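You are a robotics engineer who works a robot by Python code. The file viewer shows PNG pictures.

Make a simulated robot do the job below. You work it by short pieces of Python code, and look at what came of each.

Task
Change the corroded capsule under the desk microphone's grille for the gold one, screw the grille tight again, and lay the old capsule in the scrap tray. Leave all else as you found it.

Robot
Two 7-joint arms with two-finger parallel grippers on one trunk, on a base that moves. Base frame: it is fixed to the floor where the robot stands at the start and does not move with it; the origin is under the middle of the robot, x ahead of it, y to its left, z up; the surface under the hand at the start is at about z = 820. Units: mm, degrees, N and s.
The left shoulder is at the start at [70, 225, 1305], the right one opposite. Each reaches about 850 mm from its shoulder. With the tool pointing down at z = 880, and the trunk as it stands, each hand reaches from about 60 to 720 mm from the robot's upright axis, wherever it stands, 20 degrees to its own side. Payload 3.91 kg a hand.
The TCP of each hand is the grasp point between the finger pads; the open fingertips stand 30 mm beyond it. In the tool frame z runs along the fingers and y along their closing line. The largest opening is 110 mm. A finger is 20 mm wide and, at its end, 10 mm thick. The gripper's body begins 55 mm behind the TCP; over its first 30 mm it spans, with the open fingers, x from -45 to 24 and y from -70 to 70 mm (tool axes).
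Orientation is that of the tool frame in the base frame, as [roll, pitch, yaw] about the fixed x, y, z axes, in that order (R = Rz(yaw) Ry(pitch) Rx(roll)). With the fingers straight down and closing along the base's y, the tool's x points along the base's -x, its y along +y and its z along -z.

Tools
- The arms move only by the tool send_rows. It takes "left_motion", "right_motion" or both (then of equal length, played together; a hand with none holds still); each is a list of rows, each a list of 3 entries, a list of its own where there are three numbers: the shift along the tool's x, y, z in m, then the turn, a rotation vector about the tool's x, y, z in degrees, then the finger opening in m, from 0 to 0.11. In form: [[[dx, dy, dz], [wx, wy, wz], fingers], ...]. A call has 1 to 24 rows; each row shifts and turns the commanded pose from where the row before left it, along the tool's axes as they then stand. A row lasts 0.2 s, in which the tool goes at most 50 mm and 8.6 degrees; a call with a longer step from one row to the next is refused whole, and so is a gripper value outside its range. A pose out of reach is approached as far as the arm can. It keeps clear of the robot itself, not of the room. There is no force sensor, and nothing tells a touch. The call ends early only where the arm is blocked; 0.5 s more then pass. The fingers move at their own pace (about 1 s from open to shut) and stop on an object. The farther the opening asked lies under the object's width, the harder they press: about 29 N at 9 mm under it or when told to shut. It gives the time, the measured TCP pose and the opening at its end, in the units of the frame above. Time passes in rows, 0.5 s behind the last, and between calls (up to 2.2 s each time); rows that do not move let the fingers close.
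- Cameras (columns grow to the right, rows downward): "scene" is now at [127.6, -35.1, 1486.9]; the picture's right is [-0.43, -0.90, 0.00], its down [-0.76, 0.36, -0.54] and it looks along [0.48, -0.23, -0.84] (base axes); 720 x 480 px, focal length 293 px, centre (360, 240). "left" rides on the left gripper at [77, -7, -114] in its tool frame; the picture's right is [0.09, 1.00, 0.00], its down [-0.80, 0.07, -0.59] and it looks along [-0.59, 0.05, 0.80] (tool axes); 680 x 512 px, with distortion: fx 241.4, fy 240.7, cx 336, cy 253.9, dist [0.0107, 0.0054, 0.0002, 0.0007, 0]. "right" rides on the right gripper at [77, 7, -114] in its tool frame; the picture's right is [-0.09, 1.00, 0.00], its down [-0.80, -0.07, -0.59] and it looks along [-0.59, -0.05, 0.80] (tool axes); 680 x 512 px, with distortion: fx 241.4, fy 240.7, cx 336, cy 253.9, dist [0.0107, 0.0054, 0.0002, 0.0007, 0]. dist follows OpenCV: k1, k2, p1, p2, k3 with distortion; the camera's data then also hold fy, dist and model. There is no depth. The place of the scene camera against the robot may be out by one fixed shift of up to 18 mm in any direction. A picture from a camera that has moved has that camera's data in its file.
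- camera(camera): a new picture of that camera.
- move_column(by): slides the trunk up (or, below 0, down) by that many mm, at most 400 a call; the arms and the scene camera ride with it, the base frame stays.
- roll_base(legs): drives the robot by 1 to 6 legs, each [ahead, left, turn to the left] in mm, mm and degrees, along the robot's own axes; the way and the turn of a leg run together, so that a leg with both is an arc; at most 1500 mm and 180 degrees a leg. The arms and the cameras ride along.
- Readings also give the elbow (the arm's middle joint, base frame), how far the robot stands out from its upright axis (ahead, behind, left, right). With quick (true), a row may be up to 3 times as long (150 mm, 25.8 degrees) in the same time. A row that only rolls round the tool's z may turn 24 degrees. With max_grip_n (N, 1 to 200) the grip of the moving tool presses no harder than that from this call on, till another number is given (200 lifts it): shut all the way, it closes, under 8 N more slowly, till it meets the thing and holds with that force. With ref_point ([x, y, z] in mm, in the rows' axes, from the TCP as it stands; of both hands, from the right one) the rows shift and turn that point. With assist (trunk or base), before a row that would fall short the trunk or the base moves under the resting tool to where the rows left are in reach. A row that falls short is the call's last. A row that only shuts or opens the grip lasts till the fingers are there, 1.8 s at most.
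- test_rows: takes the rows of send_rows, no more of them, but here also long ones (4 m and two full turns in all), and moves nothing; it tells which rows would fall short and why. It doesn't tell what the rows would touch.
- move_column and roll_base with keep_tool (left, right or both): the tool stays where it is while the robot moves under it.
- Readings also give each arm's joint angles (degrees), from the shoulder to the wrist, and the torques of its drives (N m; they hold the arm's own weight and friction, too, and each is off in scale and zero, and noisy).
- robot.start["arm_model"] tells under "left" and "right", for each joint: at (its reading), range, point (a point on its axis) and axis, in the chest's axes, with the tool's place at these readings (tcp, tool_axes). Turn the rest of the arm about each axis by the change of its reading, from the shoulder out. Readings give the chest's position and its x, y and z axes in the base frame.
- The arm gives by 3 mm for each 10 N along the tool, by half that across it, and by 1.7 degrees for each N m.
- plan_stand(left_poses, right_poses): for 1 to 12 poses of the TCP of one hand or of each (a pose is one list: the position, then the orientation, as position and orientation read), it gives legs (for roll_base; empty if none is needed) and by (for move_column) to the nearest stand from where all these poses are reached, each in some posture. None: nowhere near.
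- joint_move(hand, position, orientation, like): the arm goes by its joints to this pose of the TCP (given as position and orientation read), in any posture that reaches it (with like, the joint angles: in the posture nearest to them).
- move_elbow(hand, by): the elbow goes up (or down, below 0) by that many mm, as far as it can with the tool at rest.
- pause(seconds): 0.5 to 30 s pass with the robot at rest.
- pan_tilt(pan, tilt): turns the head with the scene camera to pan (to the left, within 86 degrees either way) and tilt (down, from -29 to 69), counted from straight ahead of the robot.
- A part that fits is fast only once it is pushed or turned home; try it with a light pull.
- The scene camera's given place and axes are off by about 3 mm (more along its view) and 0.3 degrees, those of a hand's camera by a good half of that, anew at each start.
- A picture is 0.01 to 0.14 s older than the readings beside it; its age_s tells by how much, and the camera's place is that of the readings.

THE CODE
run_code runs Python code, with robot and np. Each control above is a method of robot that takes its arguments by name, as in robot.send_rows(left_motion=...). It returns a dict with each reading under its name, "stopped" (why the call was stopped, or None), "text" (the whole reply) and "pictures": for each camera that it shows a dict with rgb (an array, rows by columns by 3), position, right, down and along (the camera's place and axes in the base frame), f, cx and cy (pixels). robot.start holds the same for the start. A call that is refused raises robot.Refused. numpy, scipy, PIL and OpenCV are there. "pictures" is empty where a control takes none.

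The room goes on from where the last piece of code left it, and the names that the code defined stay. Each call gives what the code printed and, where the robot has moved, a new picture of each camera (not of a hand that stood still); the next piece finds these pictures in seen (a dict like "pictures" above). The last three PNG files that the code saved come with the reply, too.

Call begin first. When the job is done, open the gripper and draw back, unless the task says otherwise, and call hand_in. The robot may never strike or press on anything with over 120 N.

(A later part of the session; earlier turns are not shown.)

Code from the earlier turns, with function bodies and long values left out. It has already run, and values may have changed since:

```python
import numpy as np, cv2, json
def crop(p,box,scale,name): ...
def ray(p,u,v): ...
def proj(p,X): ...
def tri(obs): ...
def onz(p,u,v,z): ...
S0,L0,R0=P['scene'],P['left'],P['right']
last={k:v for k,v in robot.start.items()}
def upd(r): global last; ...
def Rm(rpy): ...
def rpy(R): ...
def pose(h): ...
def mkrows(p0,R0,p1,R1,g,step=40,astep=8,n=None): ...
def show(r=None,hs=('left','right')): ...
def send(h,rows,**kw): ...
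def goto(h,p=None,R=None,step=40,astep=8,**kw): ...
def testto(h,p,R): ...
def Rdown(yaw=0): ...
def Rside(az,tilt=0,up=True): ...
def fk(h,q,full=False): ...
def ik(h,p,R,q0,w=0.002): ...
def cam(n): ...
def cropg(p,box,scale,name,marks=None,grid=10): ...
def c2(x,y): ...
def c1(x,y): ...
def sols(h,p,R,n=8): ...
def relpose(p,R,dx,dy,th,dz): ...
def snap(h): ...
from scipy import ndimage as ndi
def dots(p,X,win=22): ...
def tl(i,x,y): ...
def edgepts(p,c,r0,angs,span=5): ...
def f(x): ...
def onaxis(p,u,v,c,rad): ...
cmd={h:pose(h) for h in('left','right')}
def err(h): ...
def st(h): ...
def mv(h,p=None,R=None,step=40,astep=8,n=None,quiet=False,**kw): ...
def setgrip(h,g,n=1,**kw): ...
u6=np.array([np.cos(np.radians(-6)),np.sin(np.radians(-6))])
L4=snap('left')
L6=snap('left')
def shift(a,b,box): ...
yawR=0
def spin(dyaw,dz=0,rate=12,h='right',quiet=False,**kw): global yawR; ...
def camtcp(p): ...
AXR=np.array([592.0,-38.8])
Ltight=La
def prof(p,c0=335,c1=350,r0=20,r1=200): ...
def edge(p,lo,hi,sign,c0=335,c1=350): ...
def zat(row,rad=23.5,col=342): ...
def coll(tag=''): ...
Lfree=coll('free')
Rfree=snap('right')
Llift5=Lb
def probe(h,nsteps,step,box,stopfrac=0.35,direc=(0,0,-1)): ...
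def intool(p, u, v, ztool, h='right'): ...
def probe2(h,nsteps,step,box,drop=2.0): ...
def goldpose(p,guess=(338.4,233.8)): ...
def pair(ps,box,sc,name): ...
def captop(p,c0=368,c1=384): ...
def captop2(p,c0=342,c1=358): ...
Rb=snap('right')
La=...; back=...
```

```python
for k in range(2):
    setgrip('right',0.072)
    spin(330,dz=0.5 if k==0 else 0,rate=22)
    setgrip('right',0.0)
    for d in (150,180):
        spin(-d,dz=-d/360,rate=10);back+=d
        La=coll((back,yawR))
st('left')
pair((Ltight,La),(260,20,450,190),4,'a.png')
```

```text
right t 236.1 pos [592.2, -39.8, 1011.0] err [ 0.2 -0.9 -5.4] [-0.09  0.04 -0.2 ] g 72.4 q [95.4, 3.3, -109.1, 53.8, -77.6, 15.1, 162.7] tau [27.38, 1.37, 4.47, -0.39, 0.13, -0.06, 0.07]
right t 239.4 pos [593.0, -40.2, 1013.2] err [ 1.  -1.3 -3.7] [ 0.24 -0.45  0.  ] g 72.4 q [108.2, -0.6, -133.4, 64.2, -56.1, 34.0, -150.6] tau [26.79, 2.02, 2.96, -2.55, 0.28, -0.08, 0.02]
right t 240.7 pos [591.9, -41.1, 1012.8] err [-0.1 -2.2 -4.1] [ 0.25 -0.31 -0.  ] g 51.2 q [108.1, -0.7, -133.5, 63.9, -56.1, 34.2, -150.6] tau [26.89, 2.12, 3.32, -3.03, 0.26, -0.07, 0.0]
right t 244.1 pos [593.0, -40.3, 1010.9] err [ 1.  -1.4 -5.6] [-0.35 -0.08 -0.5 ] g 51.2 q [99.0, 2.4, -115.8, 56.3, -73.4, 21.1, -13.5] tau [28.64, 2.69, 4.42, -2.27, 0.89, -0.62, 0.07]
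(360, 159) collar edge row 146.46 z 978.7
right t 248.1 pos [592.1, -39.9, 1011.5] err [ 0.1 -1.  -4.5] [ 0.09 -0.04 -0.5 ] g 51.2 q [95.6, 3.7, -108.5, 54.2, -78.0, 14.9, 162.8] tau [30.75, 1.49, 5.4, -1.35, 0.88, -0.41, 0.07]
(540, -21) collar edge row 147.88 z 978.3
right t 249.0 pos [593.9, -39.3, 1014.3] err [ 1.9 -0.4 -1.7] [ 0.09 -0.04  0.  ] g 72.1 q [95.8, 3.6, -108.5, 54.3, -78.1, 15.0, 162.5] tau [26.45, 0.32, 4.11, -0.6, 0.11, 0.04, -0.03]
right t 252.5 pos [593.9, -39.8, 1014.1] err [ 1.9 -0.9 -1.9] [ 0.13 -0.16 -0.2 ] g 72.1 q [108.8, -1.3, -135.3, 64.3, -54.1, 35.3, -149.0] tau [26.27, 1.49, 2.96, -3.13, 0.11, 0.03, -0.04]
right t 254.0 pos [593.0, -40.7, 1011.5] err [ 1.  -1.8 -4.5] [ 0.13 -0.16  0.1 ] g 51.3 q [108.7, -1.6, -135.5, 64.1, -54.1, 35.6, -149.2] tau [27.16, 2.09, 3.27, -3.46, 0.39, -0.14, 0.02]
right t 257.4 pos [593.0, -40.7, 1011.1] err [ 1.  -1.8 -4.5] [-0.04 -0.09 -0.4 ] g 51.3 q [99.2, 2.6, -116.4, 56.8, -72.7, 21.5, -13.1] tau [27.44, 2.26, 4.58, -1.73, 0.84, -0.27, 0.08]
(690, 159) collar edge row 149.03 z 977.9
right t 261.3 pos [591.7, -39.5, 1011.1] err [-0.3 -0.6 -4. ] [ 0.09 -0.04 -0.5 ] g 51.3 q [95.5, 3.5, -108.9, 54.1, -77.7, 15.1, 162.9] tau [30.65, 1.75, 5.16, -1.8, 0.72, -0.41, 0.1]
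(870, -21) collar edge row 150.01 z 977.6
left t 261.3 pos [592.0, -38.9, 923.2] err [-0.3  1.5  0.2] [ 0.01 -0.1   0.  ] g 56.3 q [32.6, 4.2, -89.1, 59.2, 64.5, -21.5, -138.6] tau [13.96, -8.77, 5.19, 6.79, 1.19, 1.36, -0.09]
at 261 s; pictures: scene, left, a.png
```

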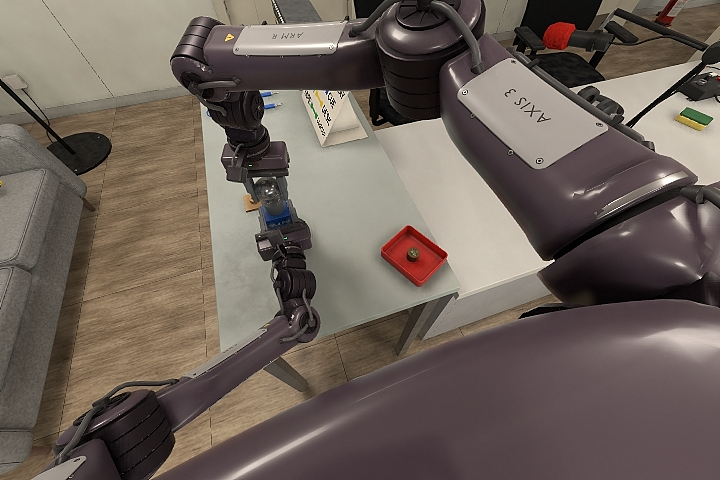

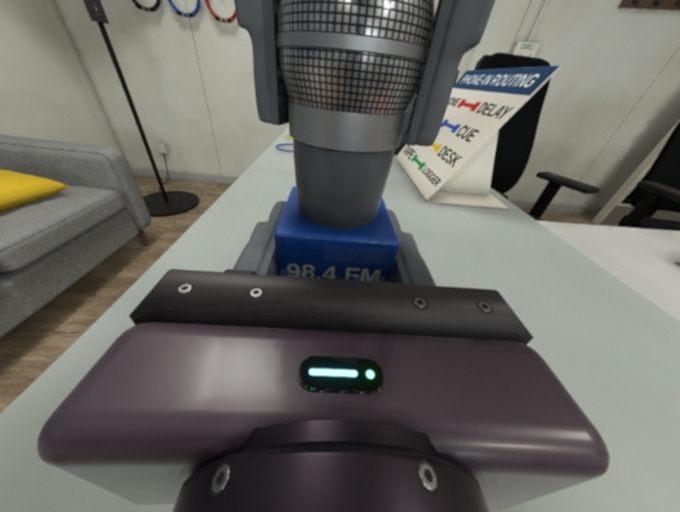

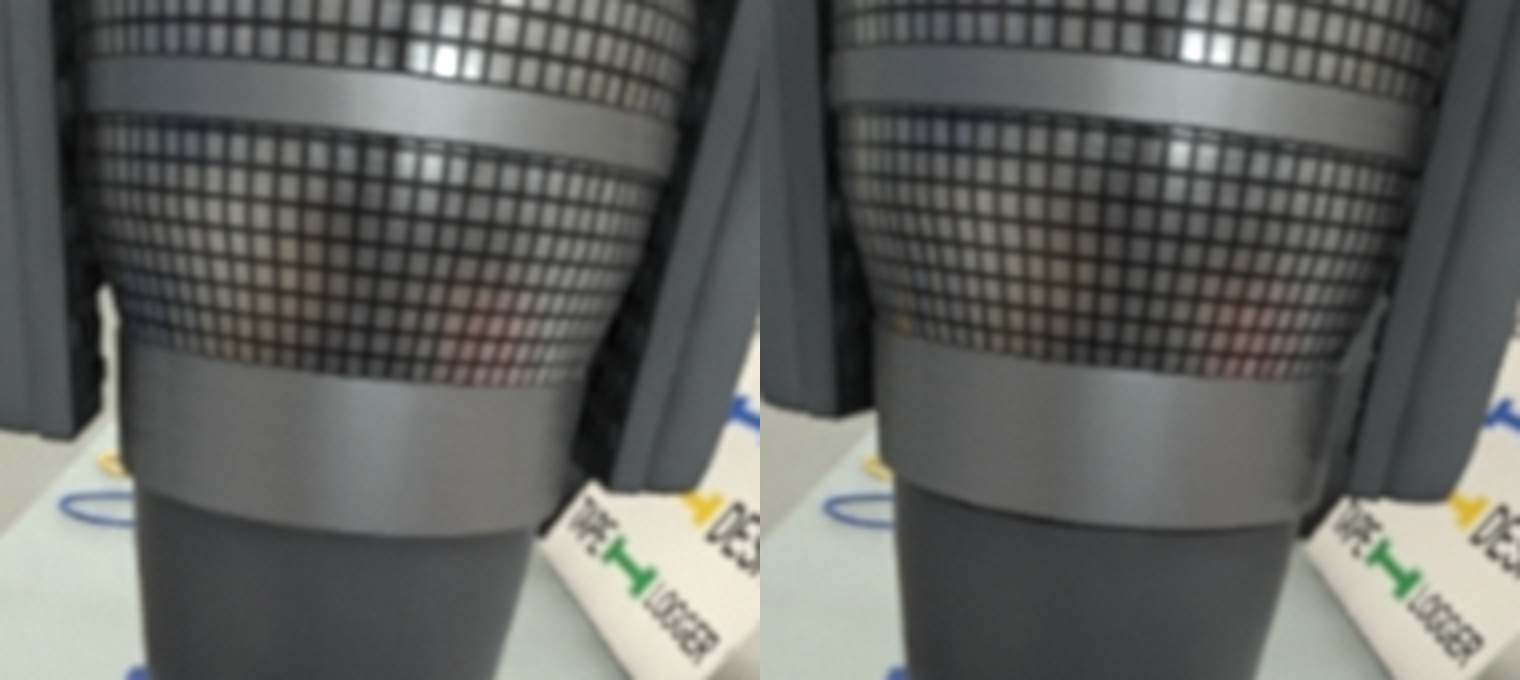

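```python
setgrip('right',0.072)
spin(330,dz=-1.0,rate=22)
setgrip('right',0.0)
spin(-150,dz=-0.8,rate=10);back+=150
La=coll((back,yawR));Rref=snap('right')
hist=[]
for i in range(12):
    spin(-10,rate=2.5,quiet=True);back+=10
    upd(robot.pause(seconds=0.5))
    La=snap('left');Ra=snap('right');hist.append((La,Ra))
    t7=last['right_joint torques'][6];ey=err('right')[1][2];el=err('left')[1][2]
    print(back,yawR,'edge',edge(La,140,165,-1),'tau7',t7,'lag',ey,'left yaw',el,'g',last['right_grip_width'],last['left_grip_width'],'ltau',last['left_joint torques'][4:])
    if abs(t7)>0.35 or ey>1.0: break
pair((Ltight,La),(260,20,450,190),4,'a.png')
```

```text
right t 262.2 pos [592.8, -40.0, 1010.7] err [ 0.8 -1.1 -4.4] [ 0.15 -0.17 -0.5 ] g 72.0 q [95.6, 3.5, -108.8, 54.1, -77.9, 15.0, 162.8] tau [26.51, 1.15, 4.35, -0.37, 0.25, -0.02, 0.01]
right t 265.7 pos [591.7, -39.0, 1010.7] err [-0.3 -0.1 -3.4] [ 0.14 -0.01 -0.  ] g 72.0 q [107.5, -0.9, -133.4, 63.4, -56.2, 34.1, -150.8] tau [26.66, 2.69, 3.3, -2.34, 0.11, -0.07, 0.07]
right t 266.9 pos [590.8, -39.4, 1010.0] err [-1.2 -0.5 -4.1] [ 0. -0.  0.] g 51.1 q [107.5, -1.0, -133.6, 63.3, -56.2, 34.1, -150.8] tau [27.29, 2.25, 3.55, -3.04, 0.39, -0.22, 0.05]
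right t 270.3 pos [590.8, -39.5, 1009.6] err [-1.2 -0.6 -3.7] [-0.07 -0.19 -0.4 ] g 51.1 q [98.2, 2.8, -114.7, 56.2, -73.8, 19.8, -14.1] tau [25.35, 1.94, 3.75, -1.28, 0.49, -0.29, 0.1]
(1020, 159) collar edge row 151.63 z 977.1
1030 149 edge 151.82 tau7 -0.01 lag -0.2 left yaw 0.1 g 51.0 55.8 ltau [0.67, 1.37, -0.14]
1040 139 edge 151.89 tau7 0.0 lag 0.1 left yaw -0.0 g 51.0 56.1 ltau [1.08, 1.24, -0.26]
1050 129 edge 152.0 tau7 0.03 lag 0.0 left yaw 0.0 g 51.0 56.1 ltau [1.05, 1.21, -0.21]
1060 119 edge 152.02 tau7 0.16 lag -0.3 left yaw 0.1 g 51.0 56.0 ltau [0.81, 1.38, -0.14]
1070 109 edge 152.17 tau7 0.29 lag 0.2 left yaw -0.1 g 51.0 56.1 ltau [0.74, 1.33, -0.07]
1080 99 edge 152.07 tau7 0.36 lag 0.4 left yaw 0.1 g 51.0 56.0 ltau [0.79, 1.25, -0.2]
at 280 s; pictures: scene, right, left, a.png
```

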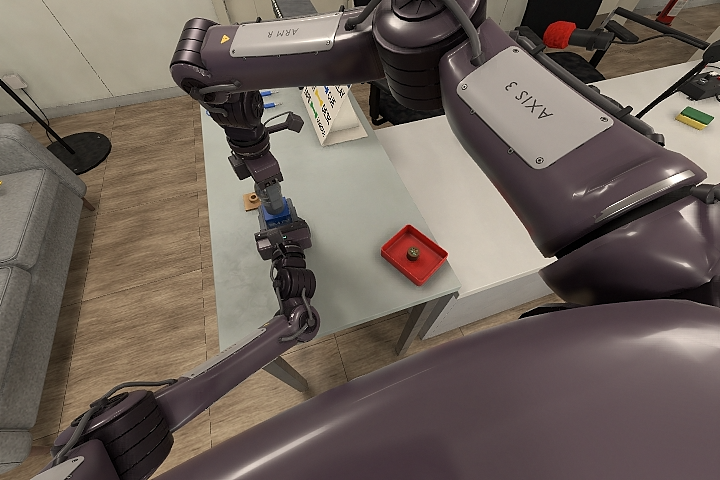

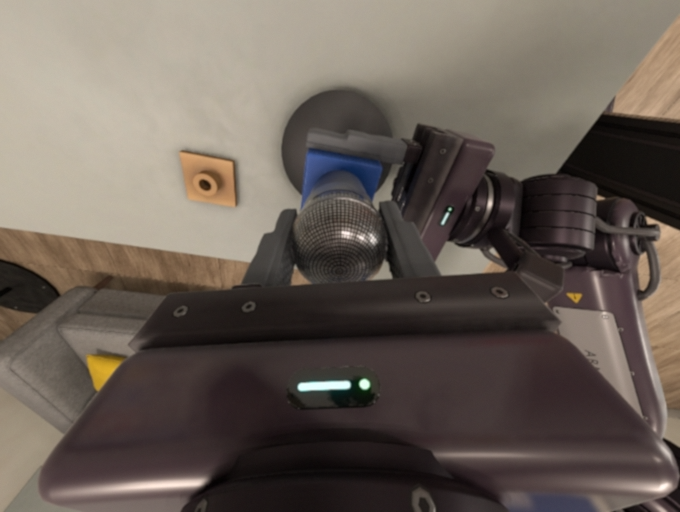

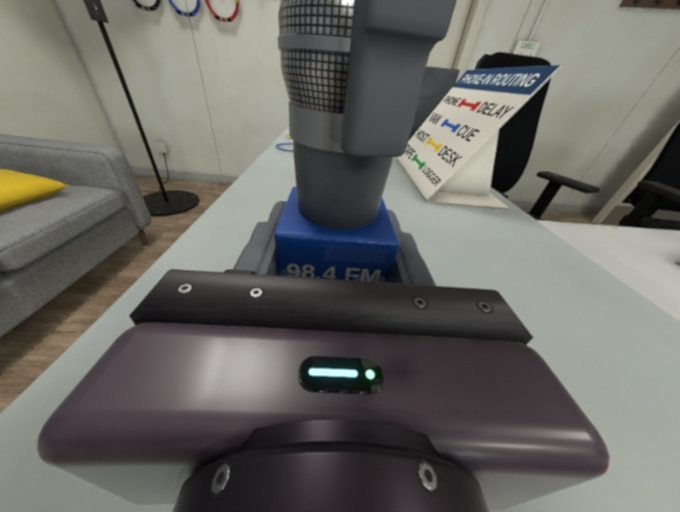

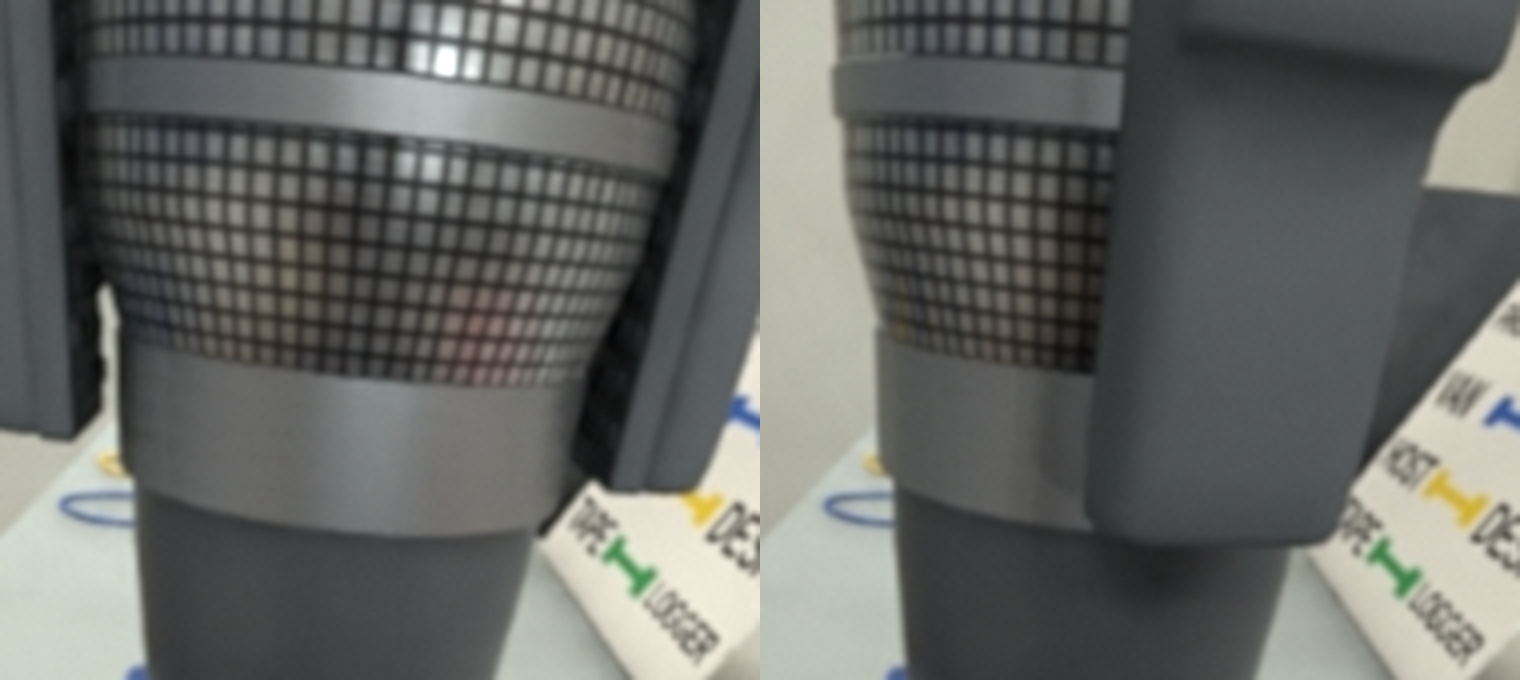

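```python
def meshphase_R(p):
    # vertical mesh lines, seen from the right hand camera
    g=p['rgb'].astype(float).mean(2);v=g[202:214,322:356].mean(0);v=v-ndi.gaussian_filter1d(v,3)
    x=np.arange(len(v));w=np.hanning(len(v));F=(v*w*np.exp(-2j*np.pi*x/3.75)).sum();return round(np.degrees(np.angle(F))),round(abs(F))
def meshphase_L(p):
    g=p['rgb'].astype(float).mean(2);v=g[8:28,292:322].mean(0);v=v-ndi.gaussian_filter1d(v,4)
    x=np.arange(len(v));w=np.hanning(len(v));F=(v*w*np.exp(-2j*np.pi*x/5.0)).sum();return round(np.degrees(np.angle(F))),round(abs(F))
print([ (meshphase_L(a),meshphase_R(b)) for a,b in hist])
for i in range(6):
    spin(-4,rate=2,quiet=True);back+=4
    upd(robot.pause(seconds=0.5))
    La=snap('left');Ra=snap('right');hist.append((La,Ra))
    t7=last['right_joint torques'][6];ey=err('right')[1][2];el=err('left')[1][2]
    print(back,yawR,'tau7',t7,'lag',ey,'left yaw',el,'g',last['right_grip_width'],last['left_grip_width'],'ltau',last['left_joint torques'][4:],meshphase_L(La),meshphase_R(Ra))
    if abs(t7)>0.7 or ey>1.6: break
pair([h[1] for h in hist[-4:]],(295,185,385,285),5,'b.png')
pair([h[0] for h in hist[-4:]],(270,0,370,170),4,'a.png')
```

```text
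[((-53, 100), (-131, 75)), ((6, 81), (-128, 69)), ((92, 69), (-126, 69)), ((-165, 78), (-126, 70)), ((-115, 77), (-124, 66)), ((-53, 81), (-123, 67))]
1084 95 tau7 1.24 lag 1.6 left yaw -0.2 g 51.1 55.9 ltau [0.59, 1.24, -0.16] (-37, 86) (73, 63)
at 281 s; pictures: scene, left, b.png, a.png
```

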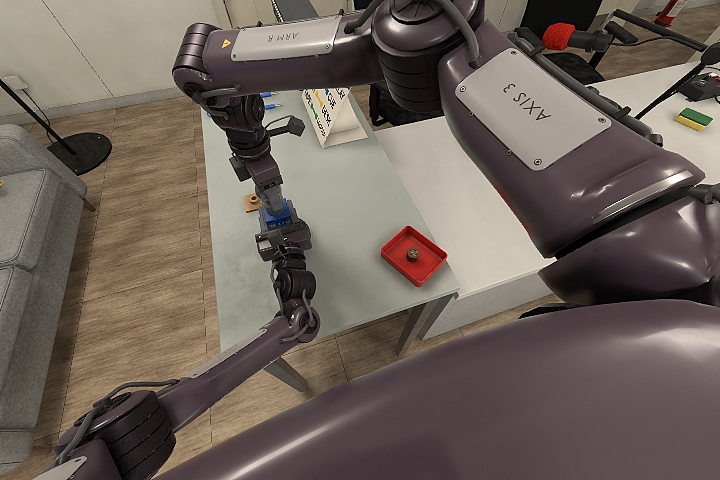

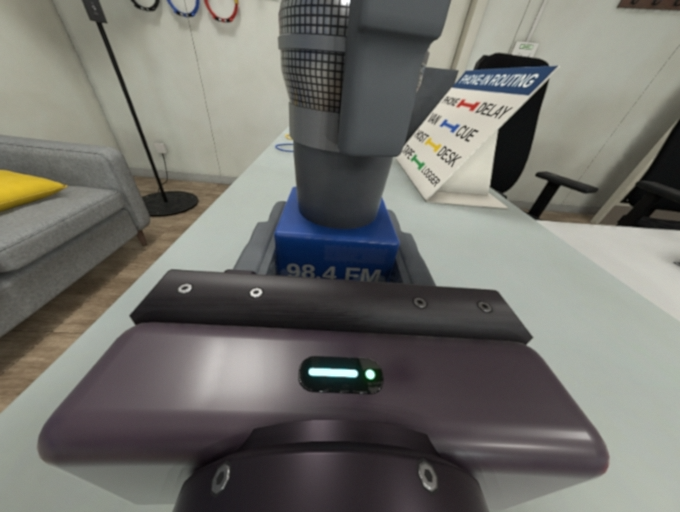

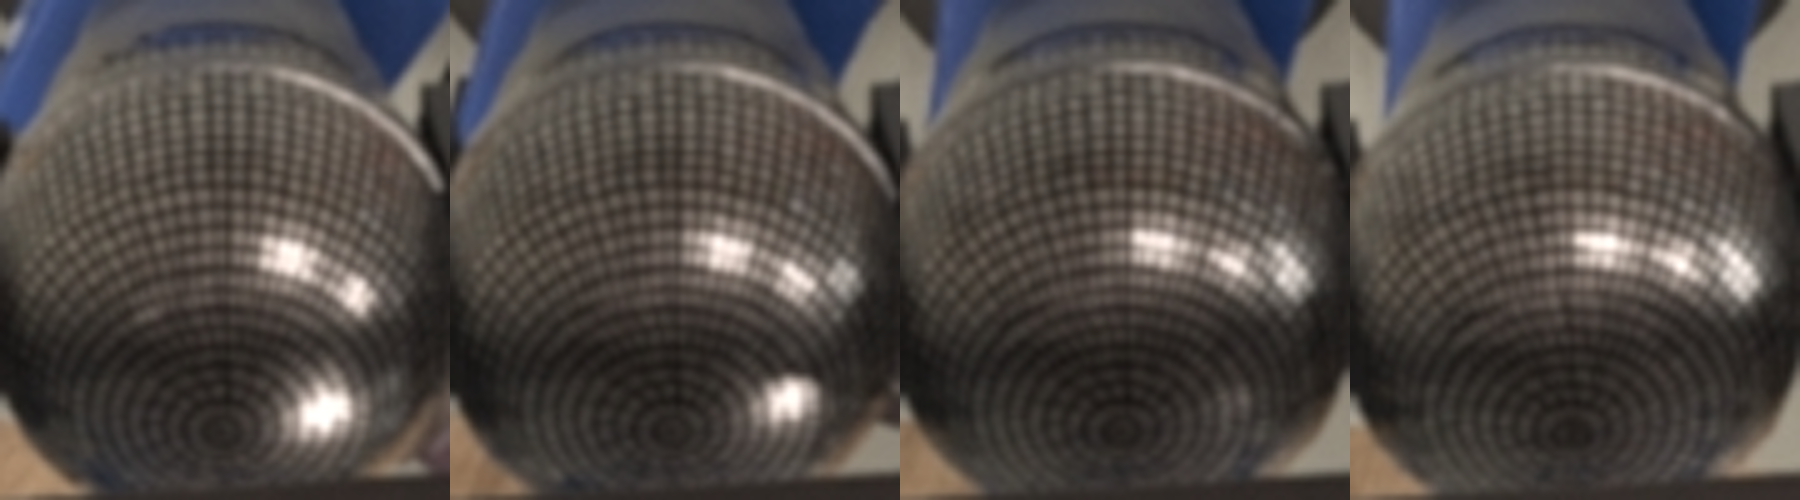

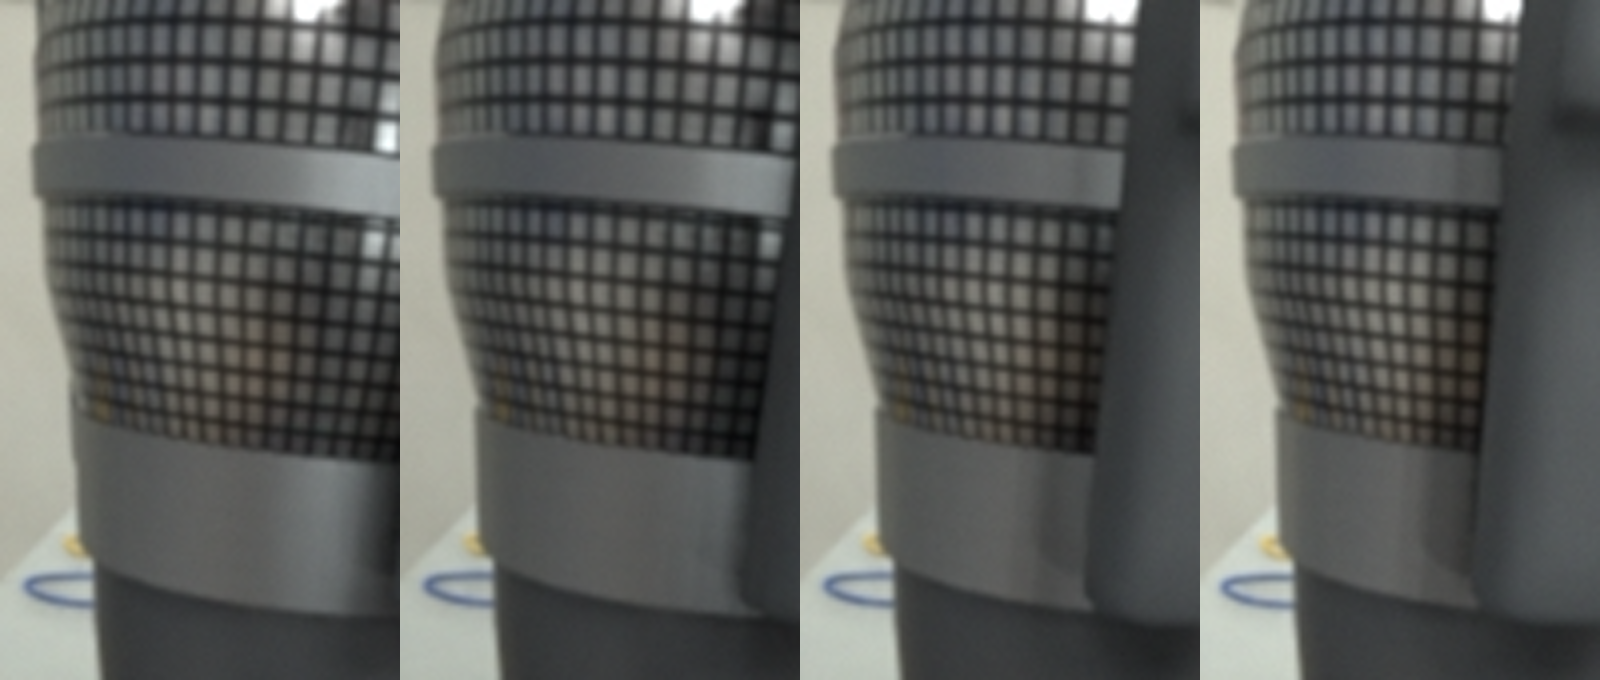

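```python
Lstop=La
setgrip('right',0.08)
mv('right',cmd['right'][0]+[0,0,110],step=20)
La=coll('final');print(meshphase_L(Lstop),meshphase_L(La),meshphase_L(Ltight),meshphase_L(L6))
pair((L6,La),(260,0,450,240),4,'a.png')
```

```text
right t 281.9 pos [592.4, -40.7, 1009.7] err [ 0.4 -1.8 -3.6] [ 0.41 -0.07 -0.3 ] g 80.1 q [97.6, 3.3, -114.1, 56.2, -73.6, 19.3, 49.6] tau [26.5, 1.37, 4.46, -0.92, 0.08, -0.1, 0.08]
right t 283.5 pos [592.3, -40.4, 1119.3] err [ 0.3 -1.5 -4. ] [ 0.42 -0.17 -0.3 ] g 80.1 q [114.3, 1.6, -121.4, 60.1, -75.0, 36.0, 52.1] tau [25.87, 2.06, 3.39, -2.7, 0.07, 0.06, -0.03]
final collar edge row 152.33 z 976.8
(-37, 86) (-35, 83) (-69, 87) (-66, 85)
at 283 s; pictures: scene, right, left, a.png
```

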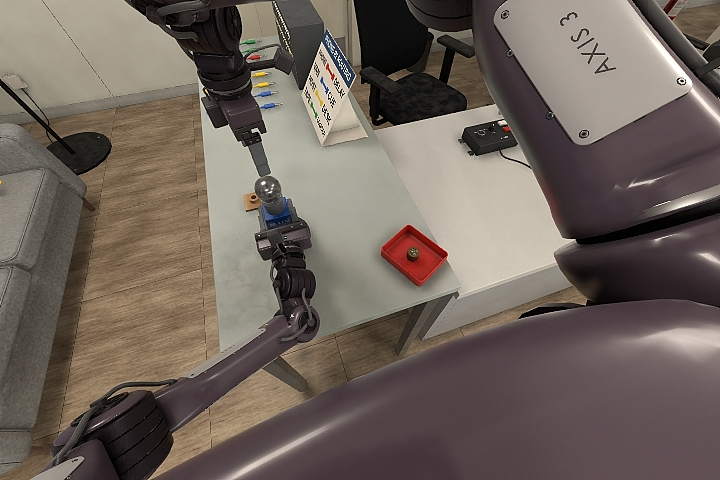

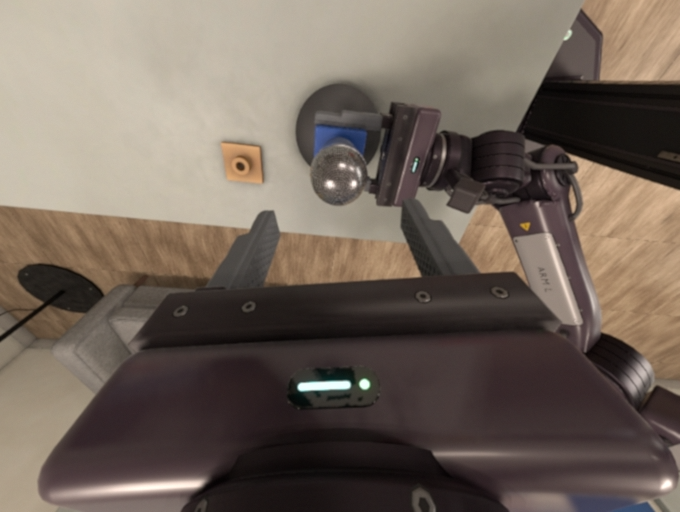

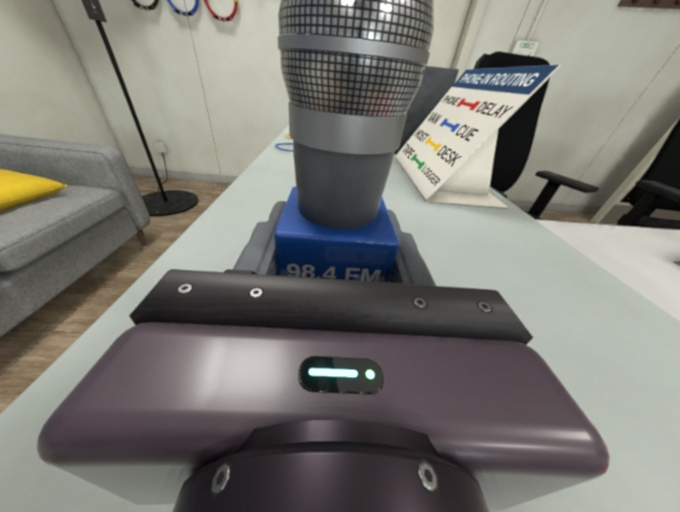

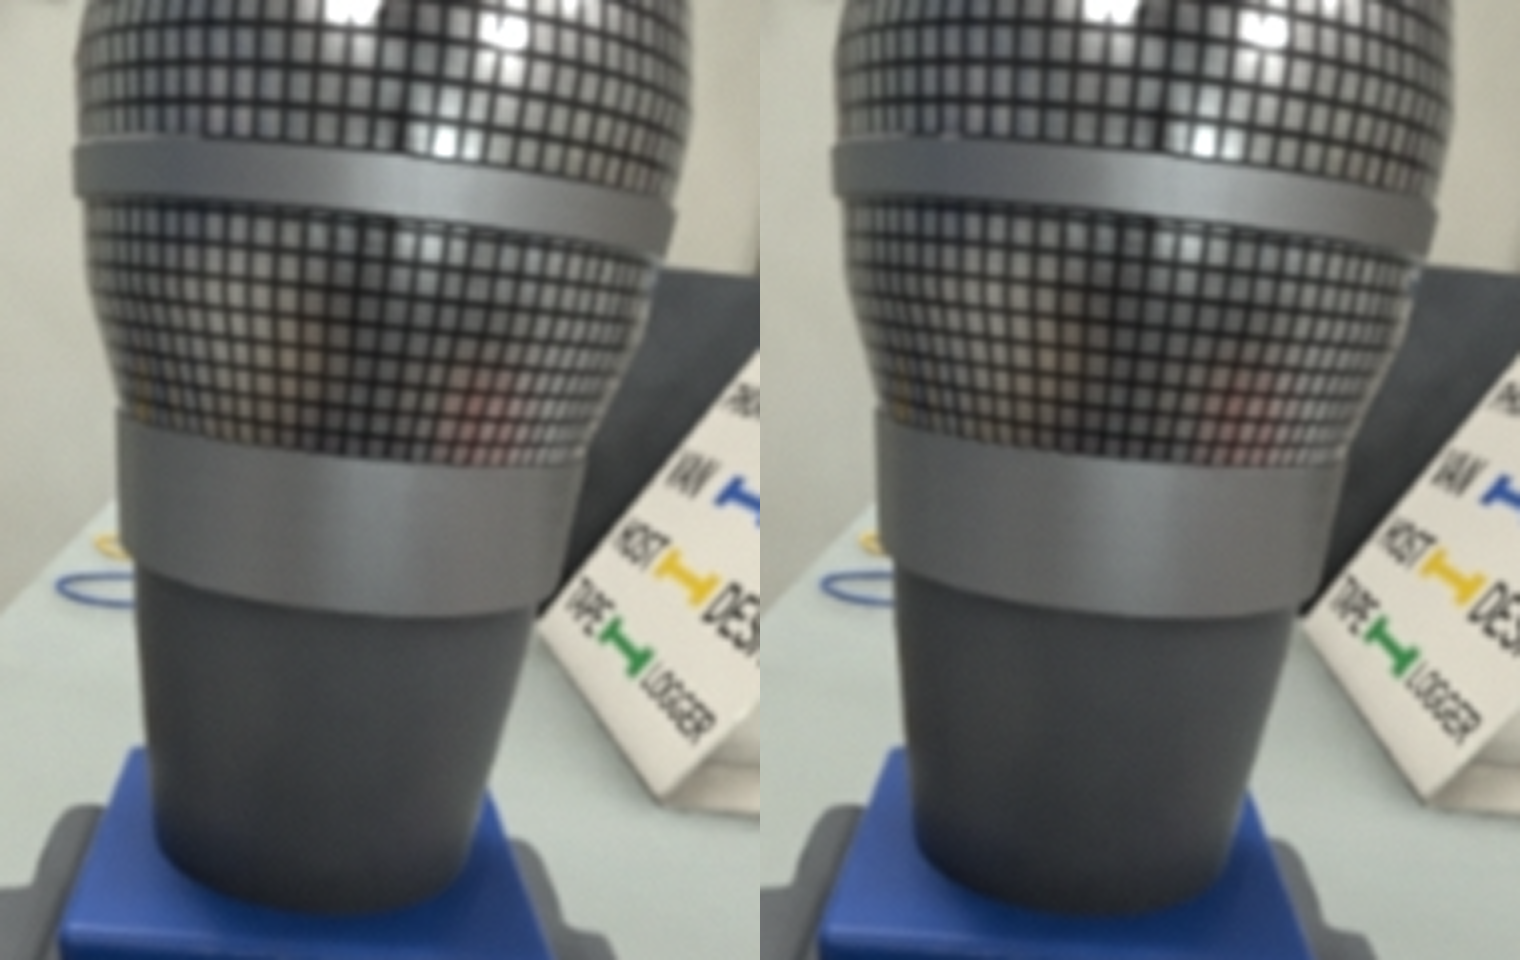

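```python
setgrip('left',0.11)
mv('left',cmd['left'][0]-np.r_[90*u6,0],step=20)
Lend=snap('left')
mv('left',[450,90,1030],Rside(-40),step=30)
setgrip('right',0.11)
mv('right',[480,-290,1120],step=35)
spin(20-yawR,rate=15)
upd(robot.pause(seconds=2))
Send=cam('scene')
pair((S0,Send),(220,150,460,300),4,'a.png')
pair((L4,Lend),(230,0,450,290),3,'b.png')
```

```text
left t 284.6 pos [591.8, -41.1, 922.4] err [-0.5 -0.7 -0.6] [-0.08 -0.06 -0.1 ] g 109.9 q [32.4, 4.4, -88.9, 59.9, 64.6, -21.6, -139.1] tau [14.6, -6.13, 5.66, 6.45, 1.13, 0.9, -0.29]
left t 286.2 pos [502.1, -30.8, 922.0] err [-0.7  0.2 -1. ] [-0.14 -0.15  0.2 ] g 109.9 q [25.7, 10.1, -94.0, 74.7, 76.7, -20.8, -149.9] tau [9.62, -6.48, 4.54, 7.78, 0.83, 1.22, -0.07]
left t 288.4 pos [447.3, 90.3, 1028.7] err [-2.7  0.3 -1.3] [-0.09  0.05  0.4 ] g 109.9 q [43.7, 63.4, -103.9, 120.5, 46.4, -1.0, -133.0] tau [8.48, 2.89, 7.52, 7.2, 1.41, 0.93, -0.16]
right t 289.9 pos [591.4, -39.7, 1118.3] err [-0.6 -0.8 -5. ] [ 0.41 -0.07 -0.5 ] g 110.0 q [114.3, 1.7, -121.4, 60.2, -75.1, 35.9, 52.0] tau [26.55, 2.75, 3.76, -2.27, 0.12, -0.03, 0.06]
right t 292.6 pos [480.6, -291.4, 1115.2] err [ 0.6 -1.4 -4.8] [ 0.51 -0.06 -0.4 ] g 110.0 q [130.3, 50.6, -129.7, 103.6, -77.3, 22.0, 42.3] tau [18.64, -4.86, 5.68, -1.48, 0.09, 0.05, 0.0]
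right t 294.2 pos [479.0, -290.4, 1115.8] err [-1.  -0.4 -4.2] [ 0.14 -0.38 -0.3 ] g 110.0 q [128.0, 52.0, -126.3, 103.7, -79.5, 20.2, 116.7] tau [18.59, -4.53, 5.71, -0.97, 0.15, 0.03, -0.03]
at 296 s; pictures: scene, right, left, a.png, b.png
```

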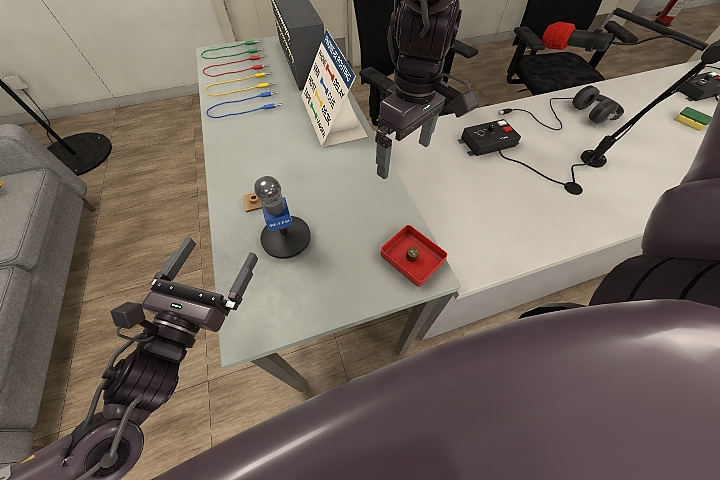

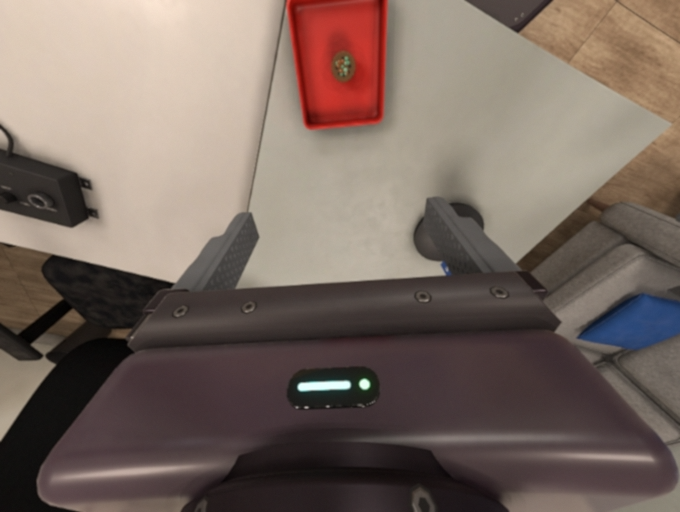

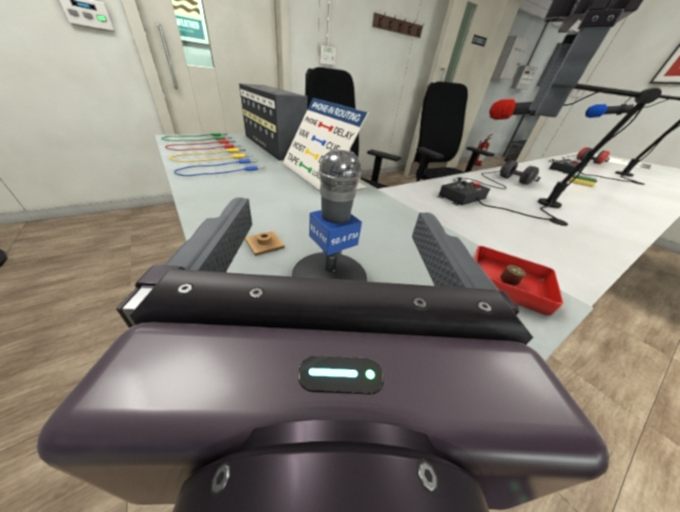

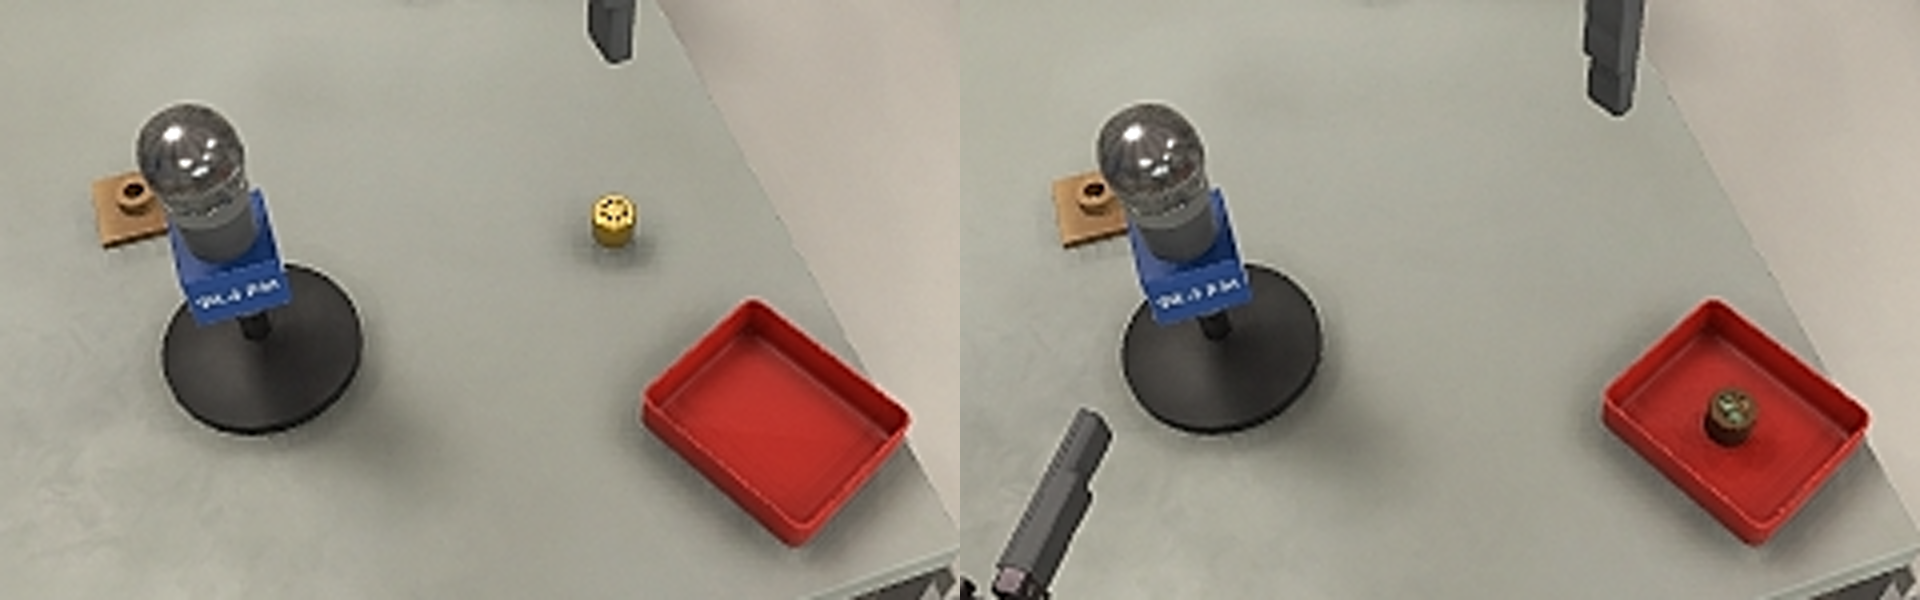

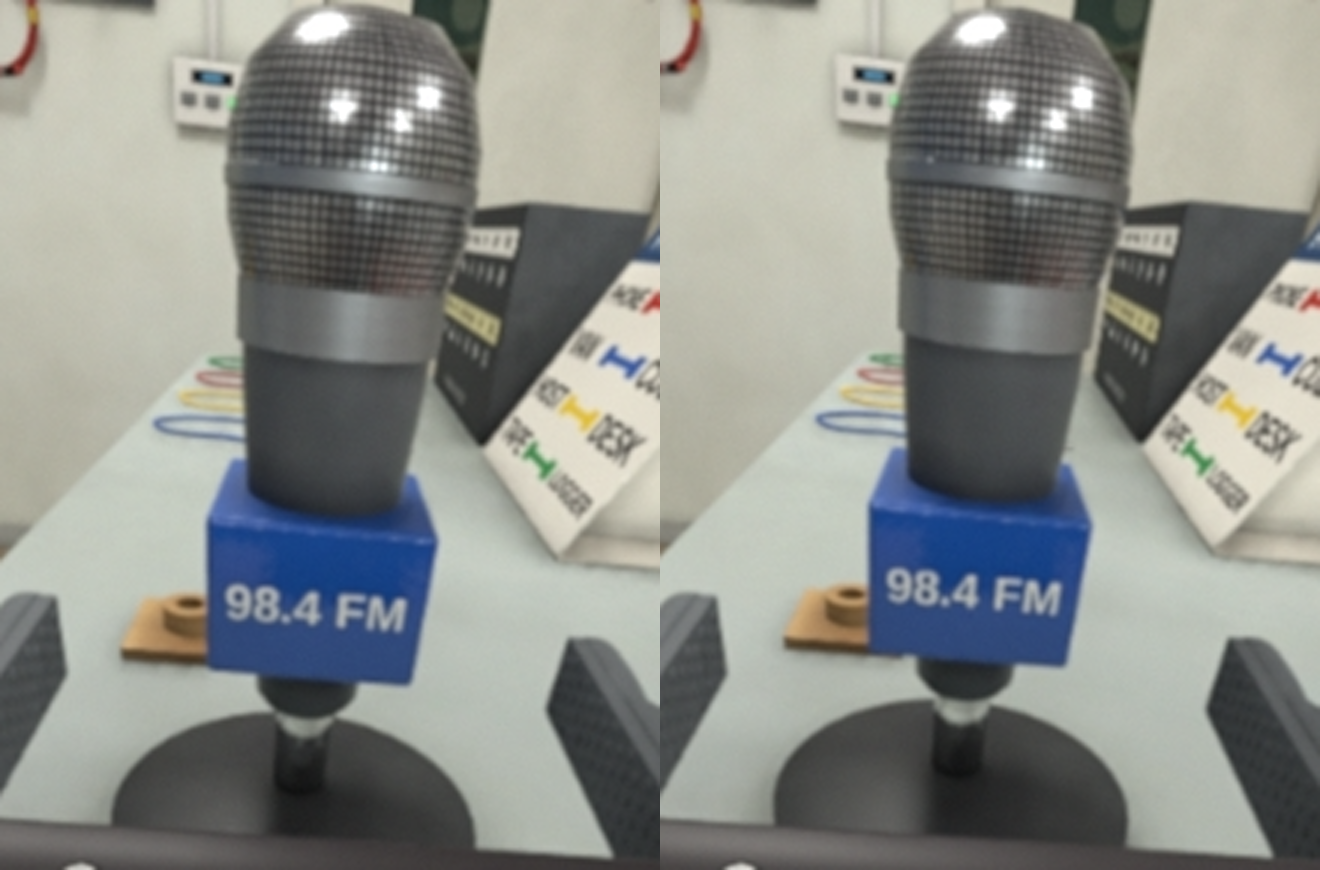

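Request:
hand_in()

```text
Handed in.
```

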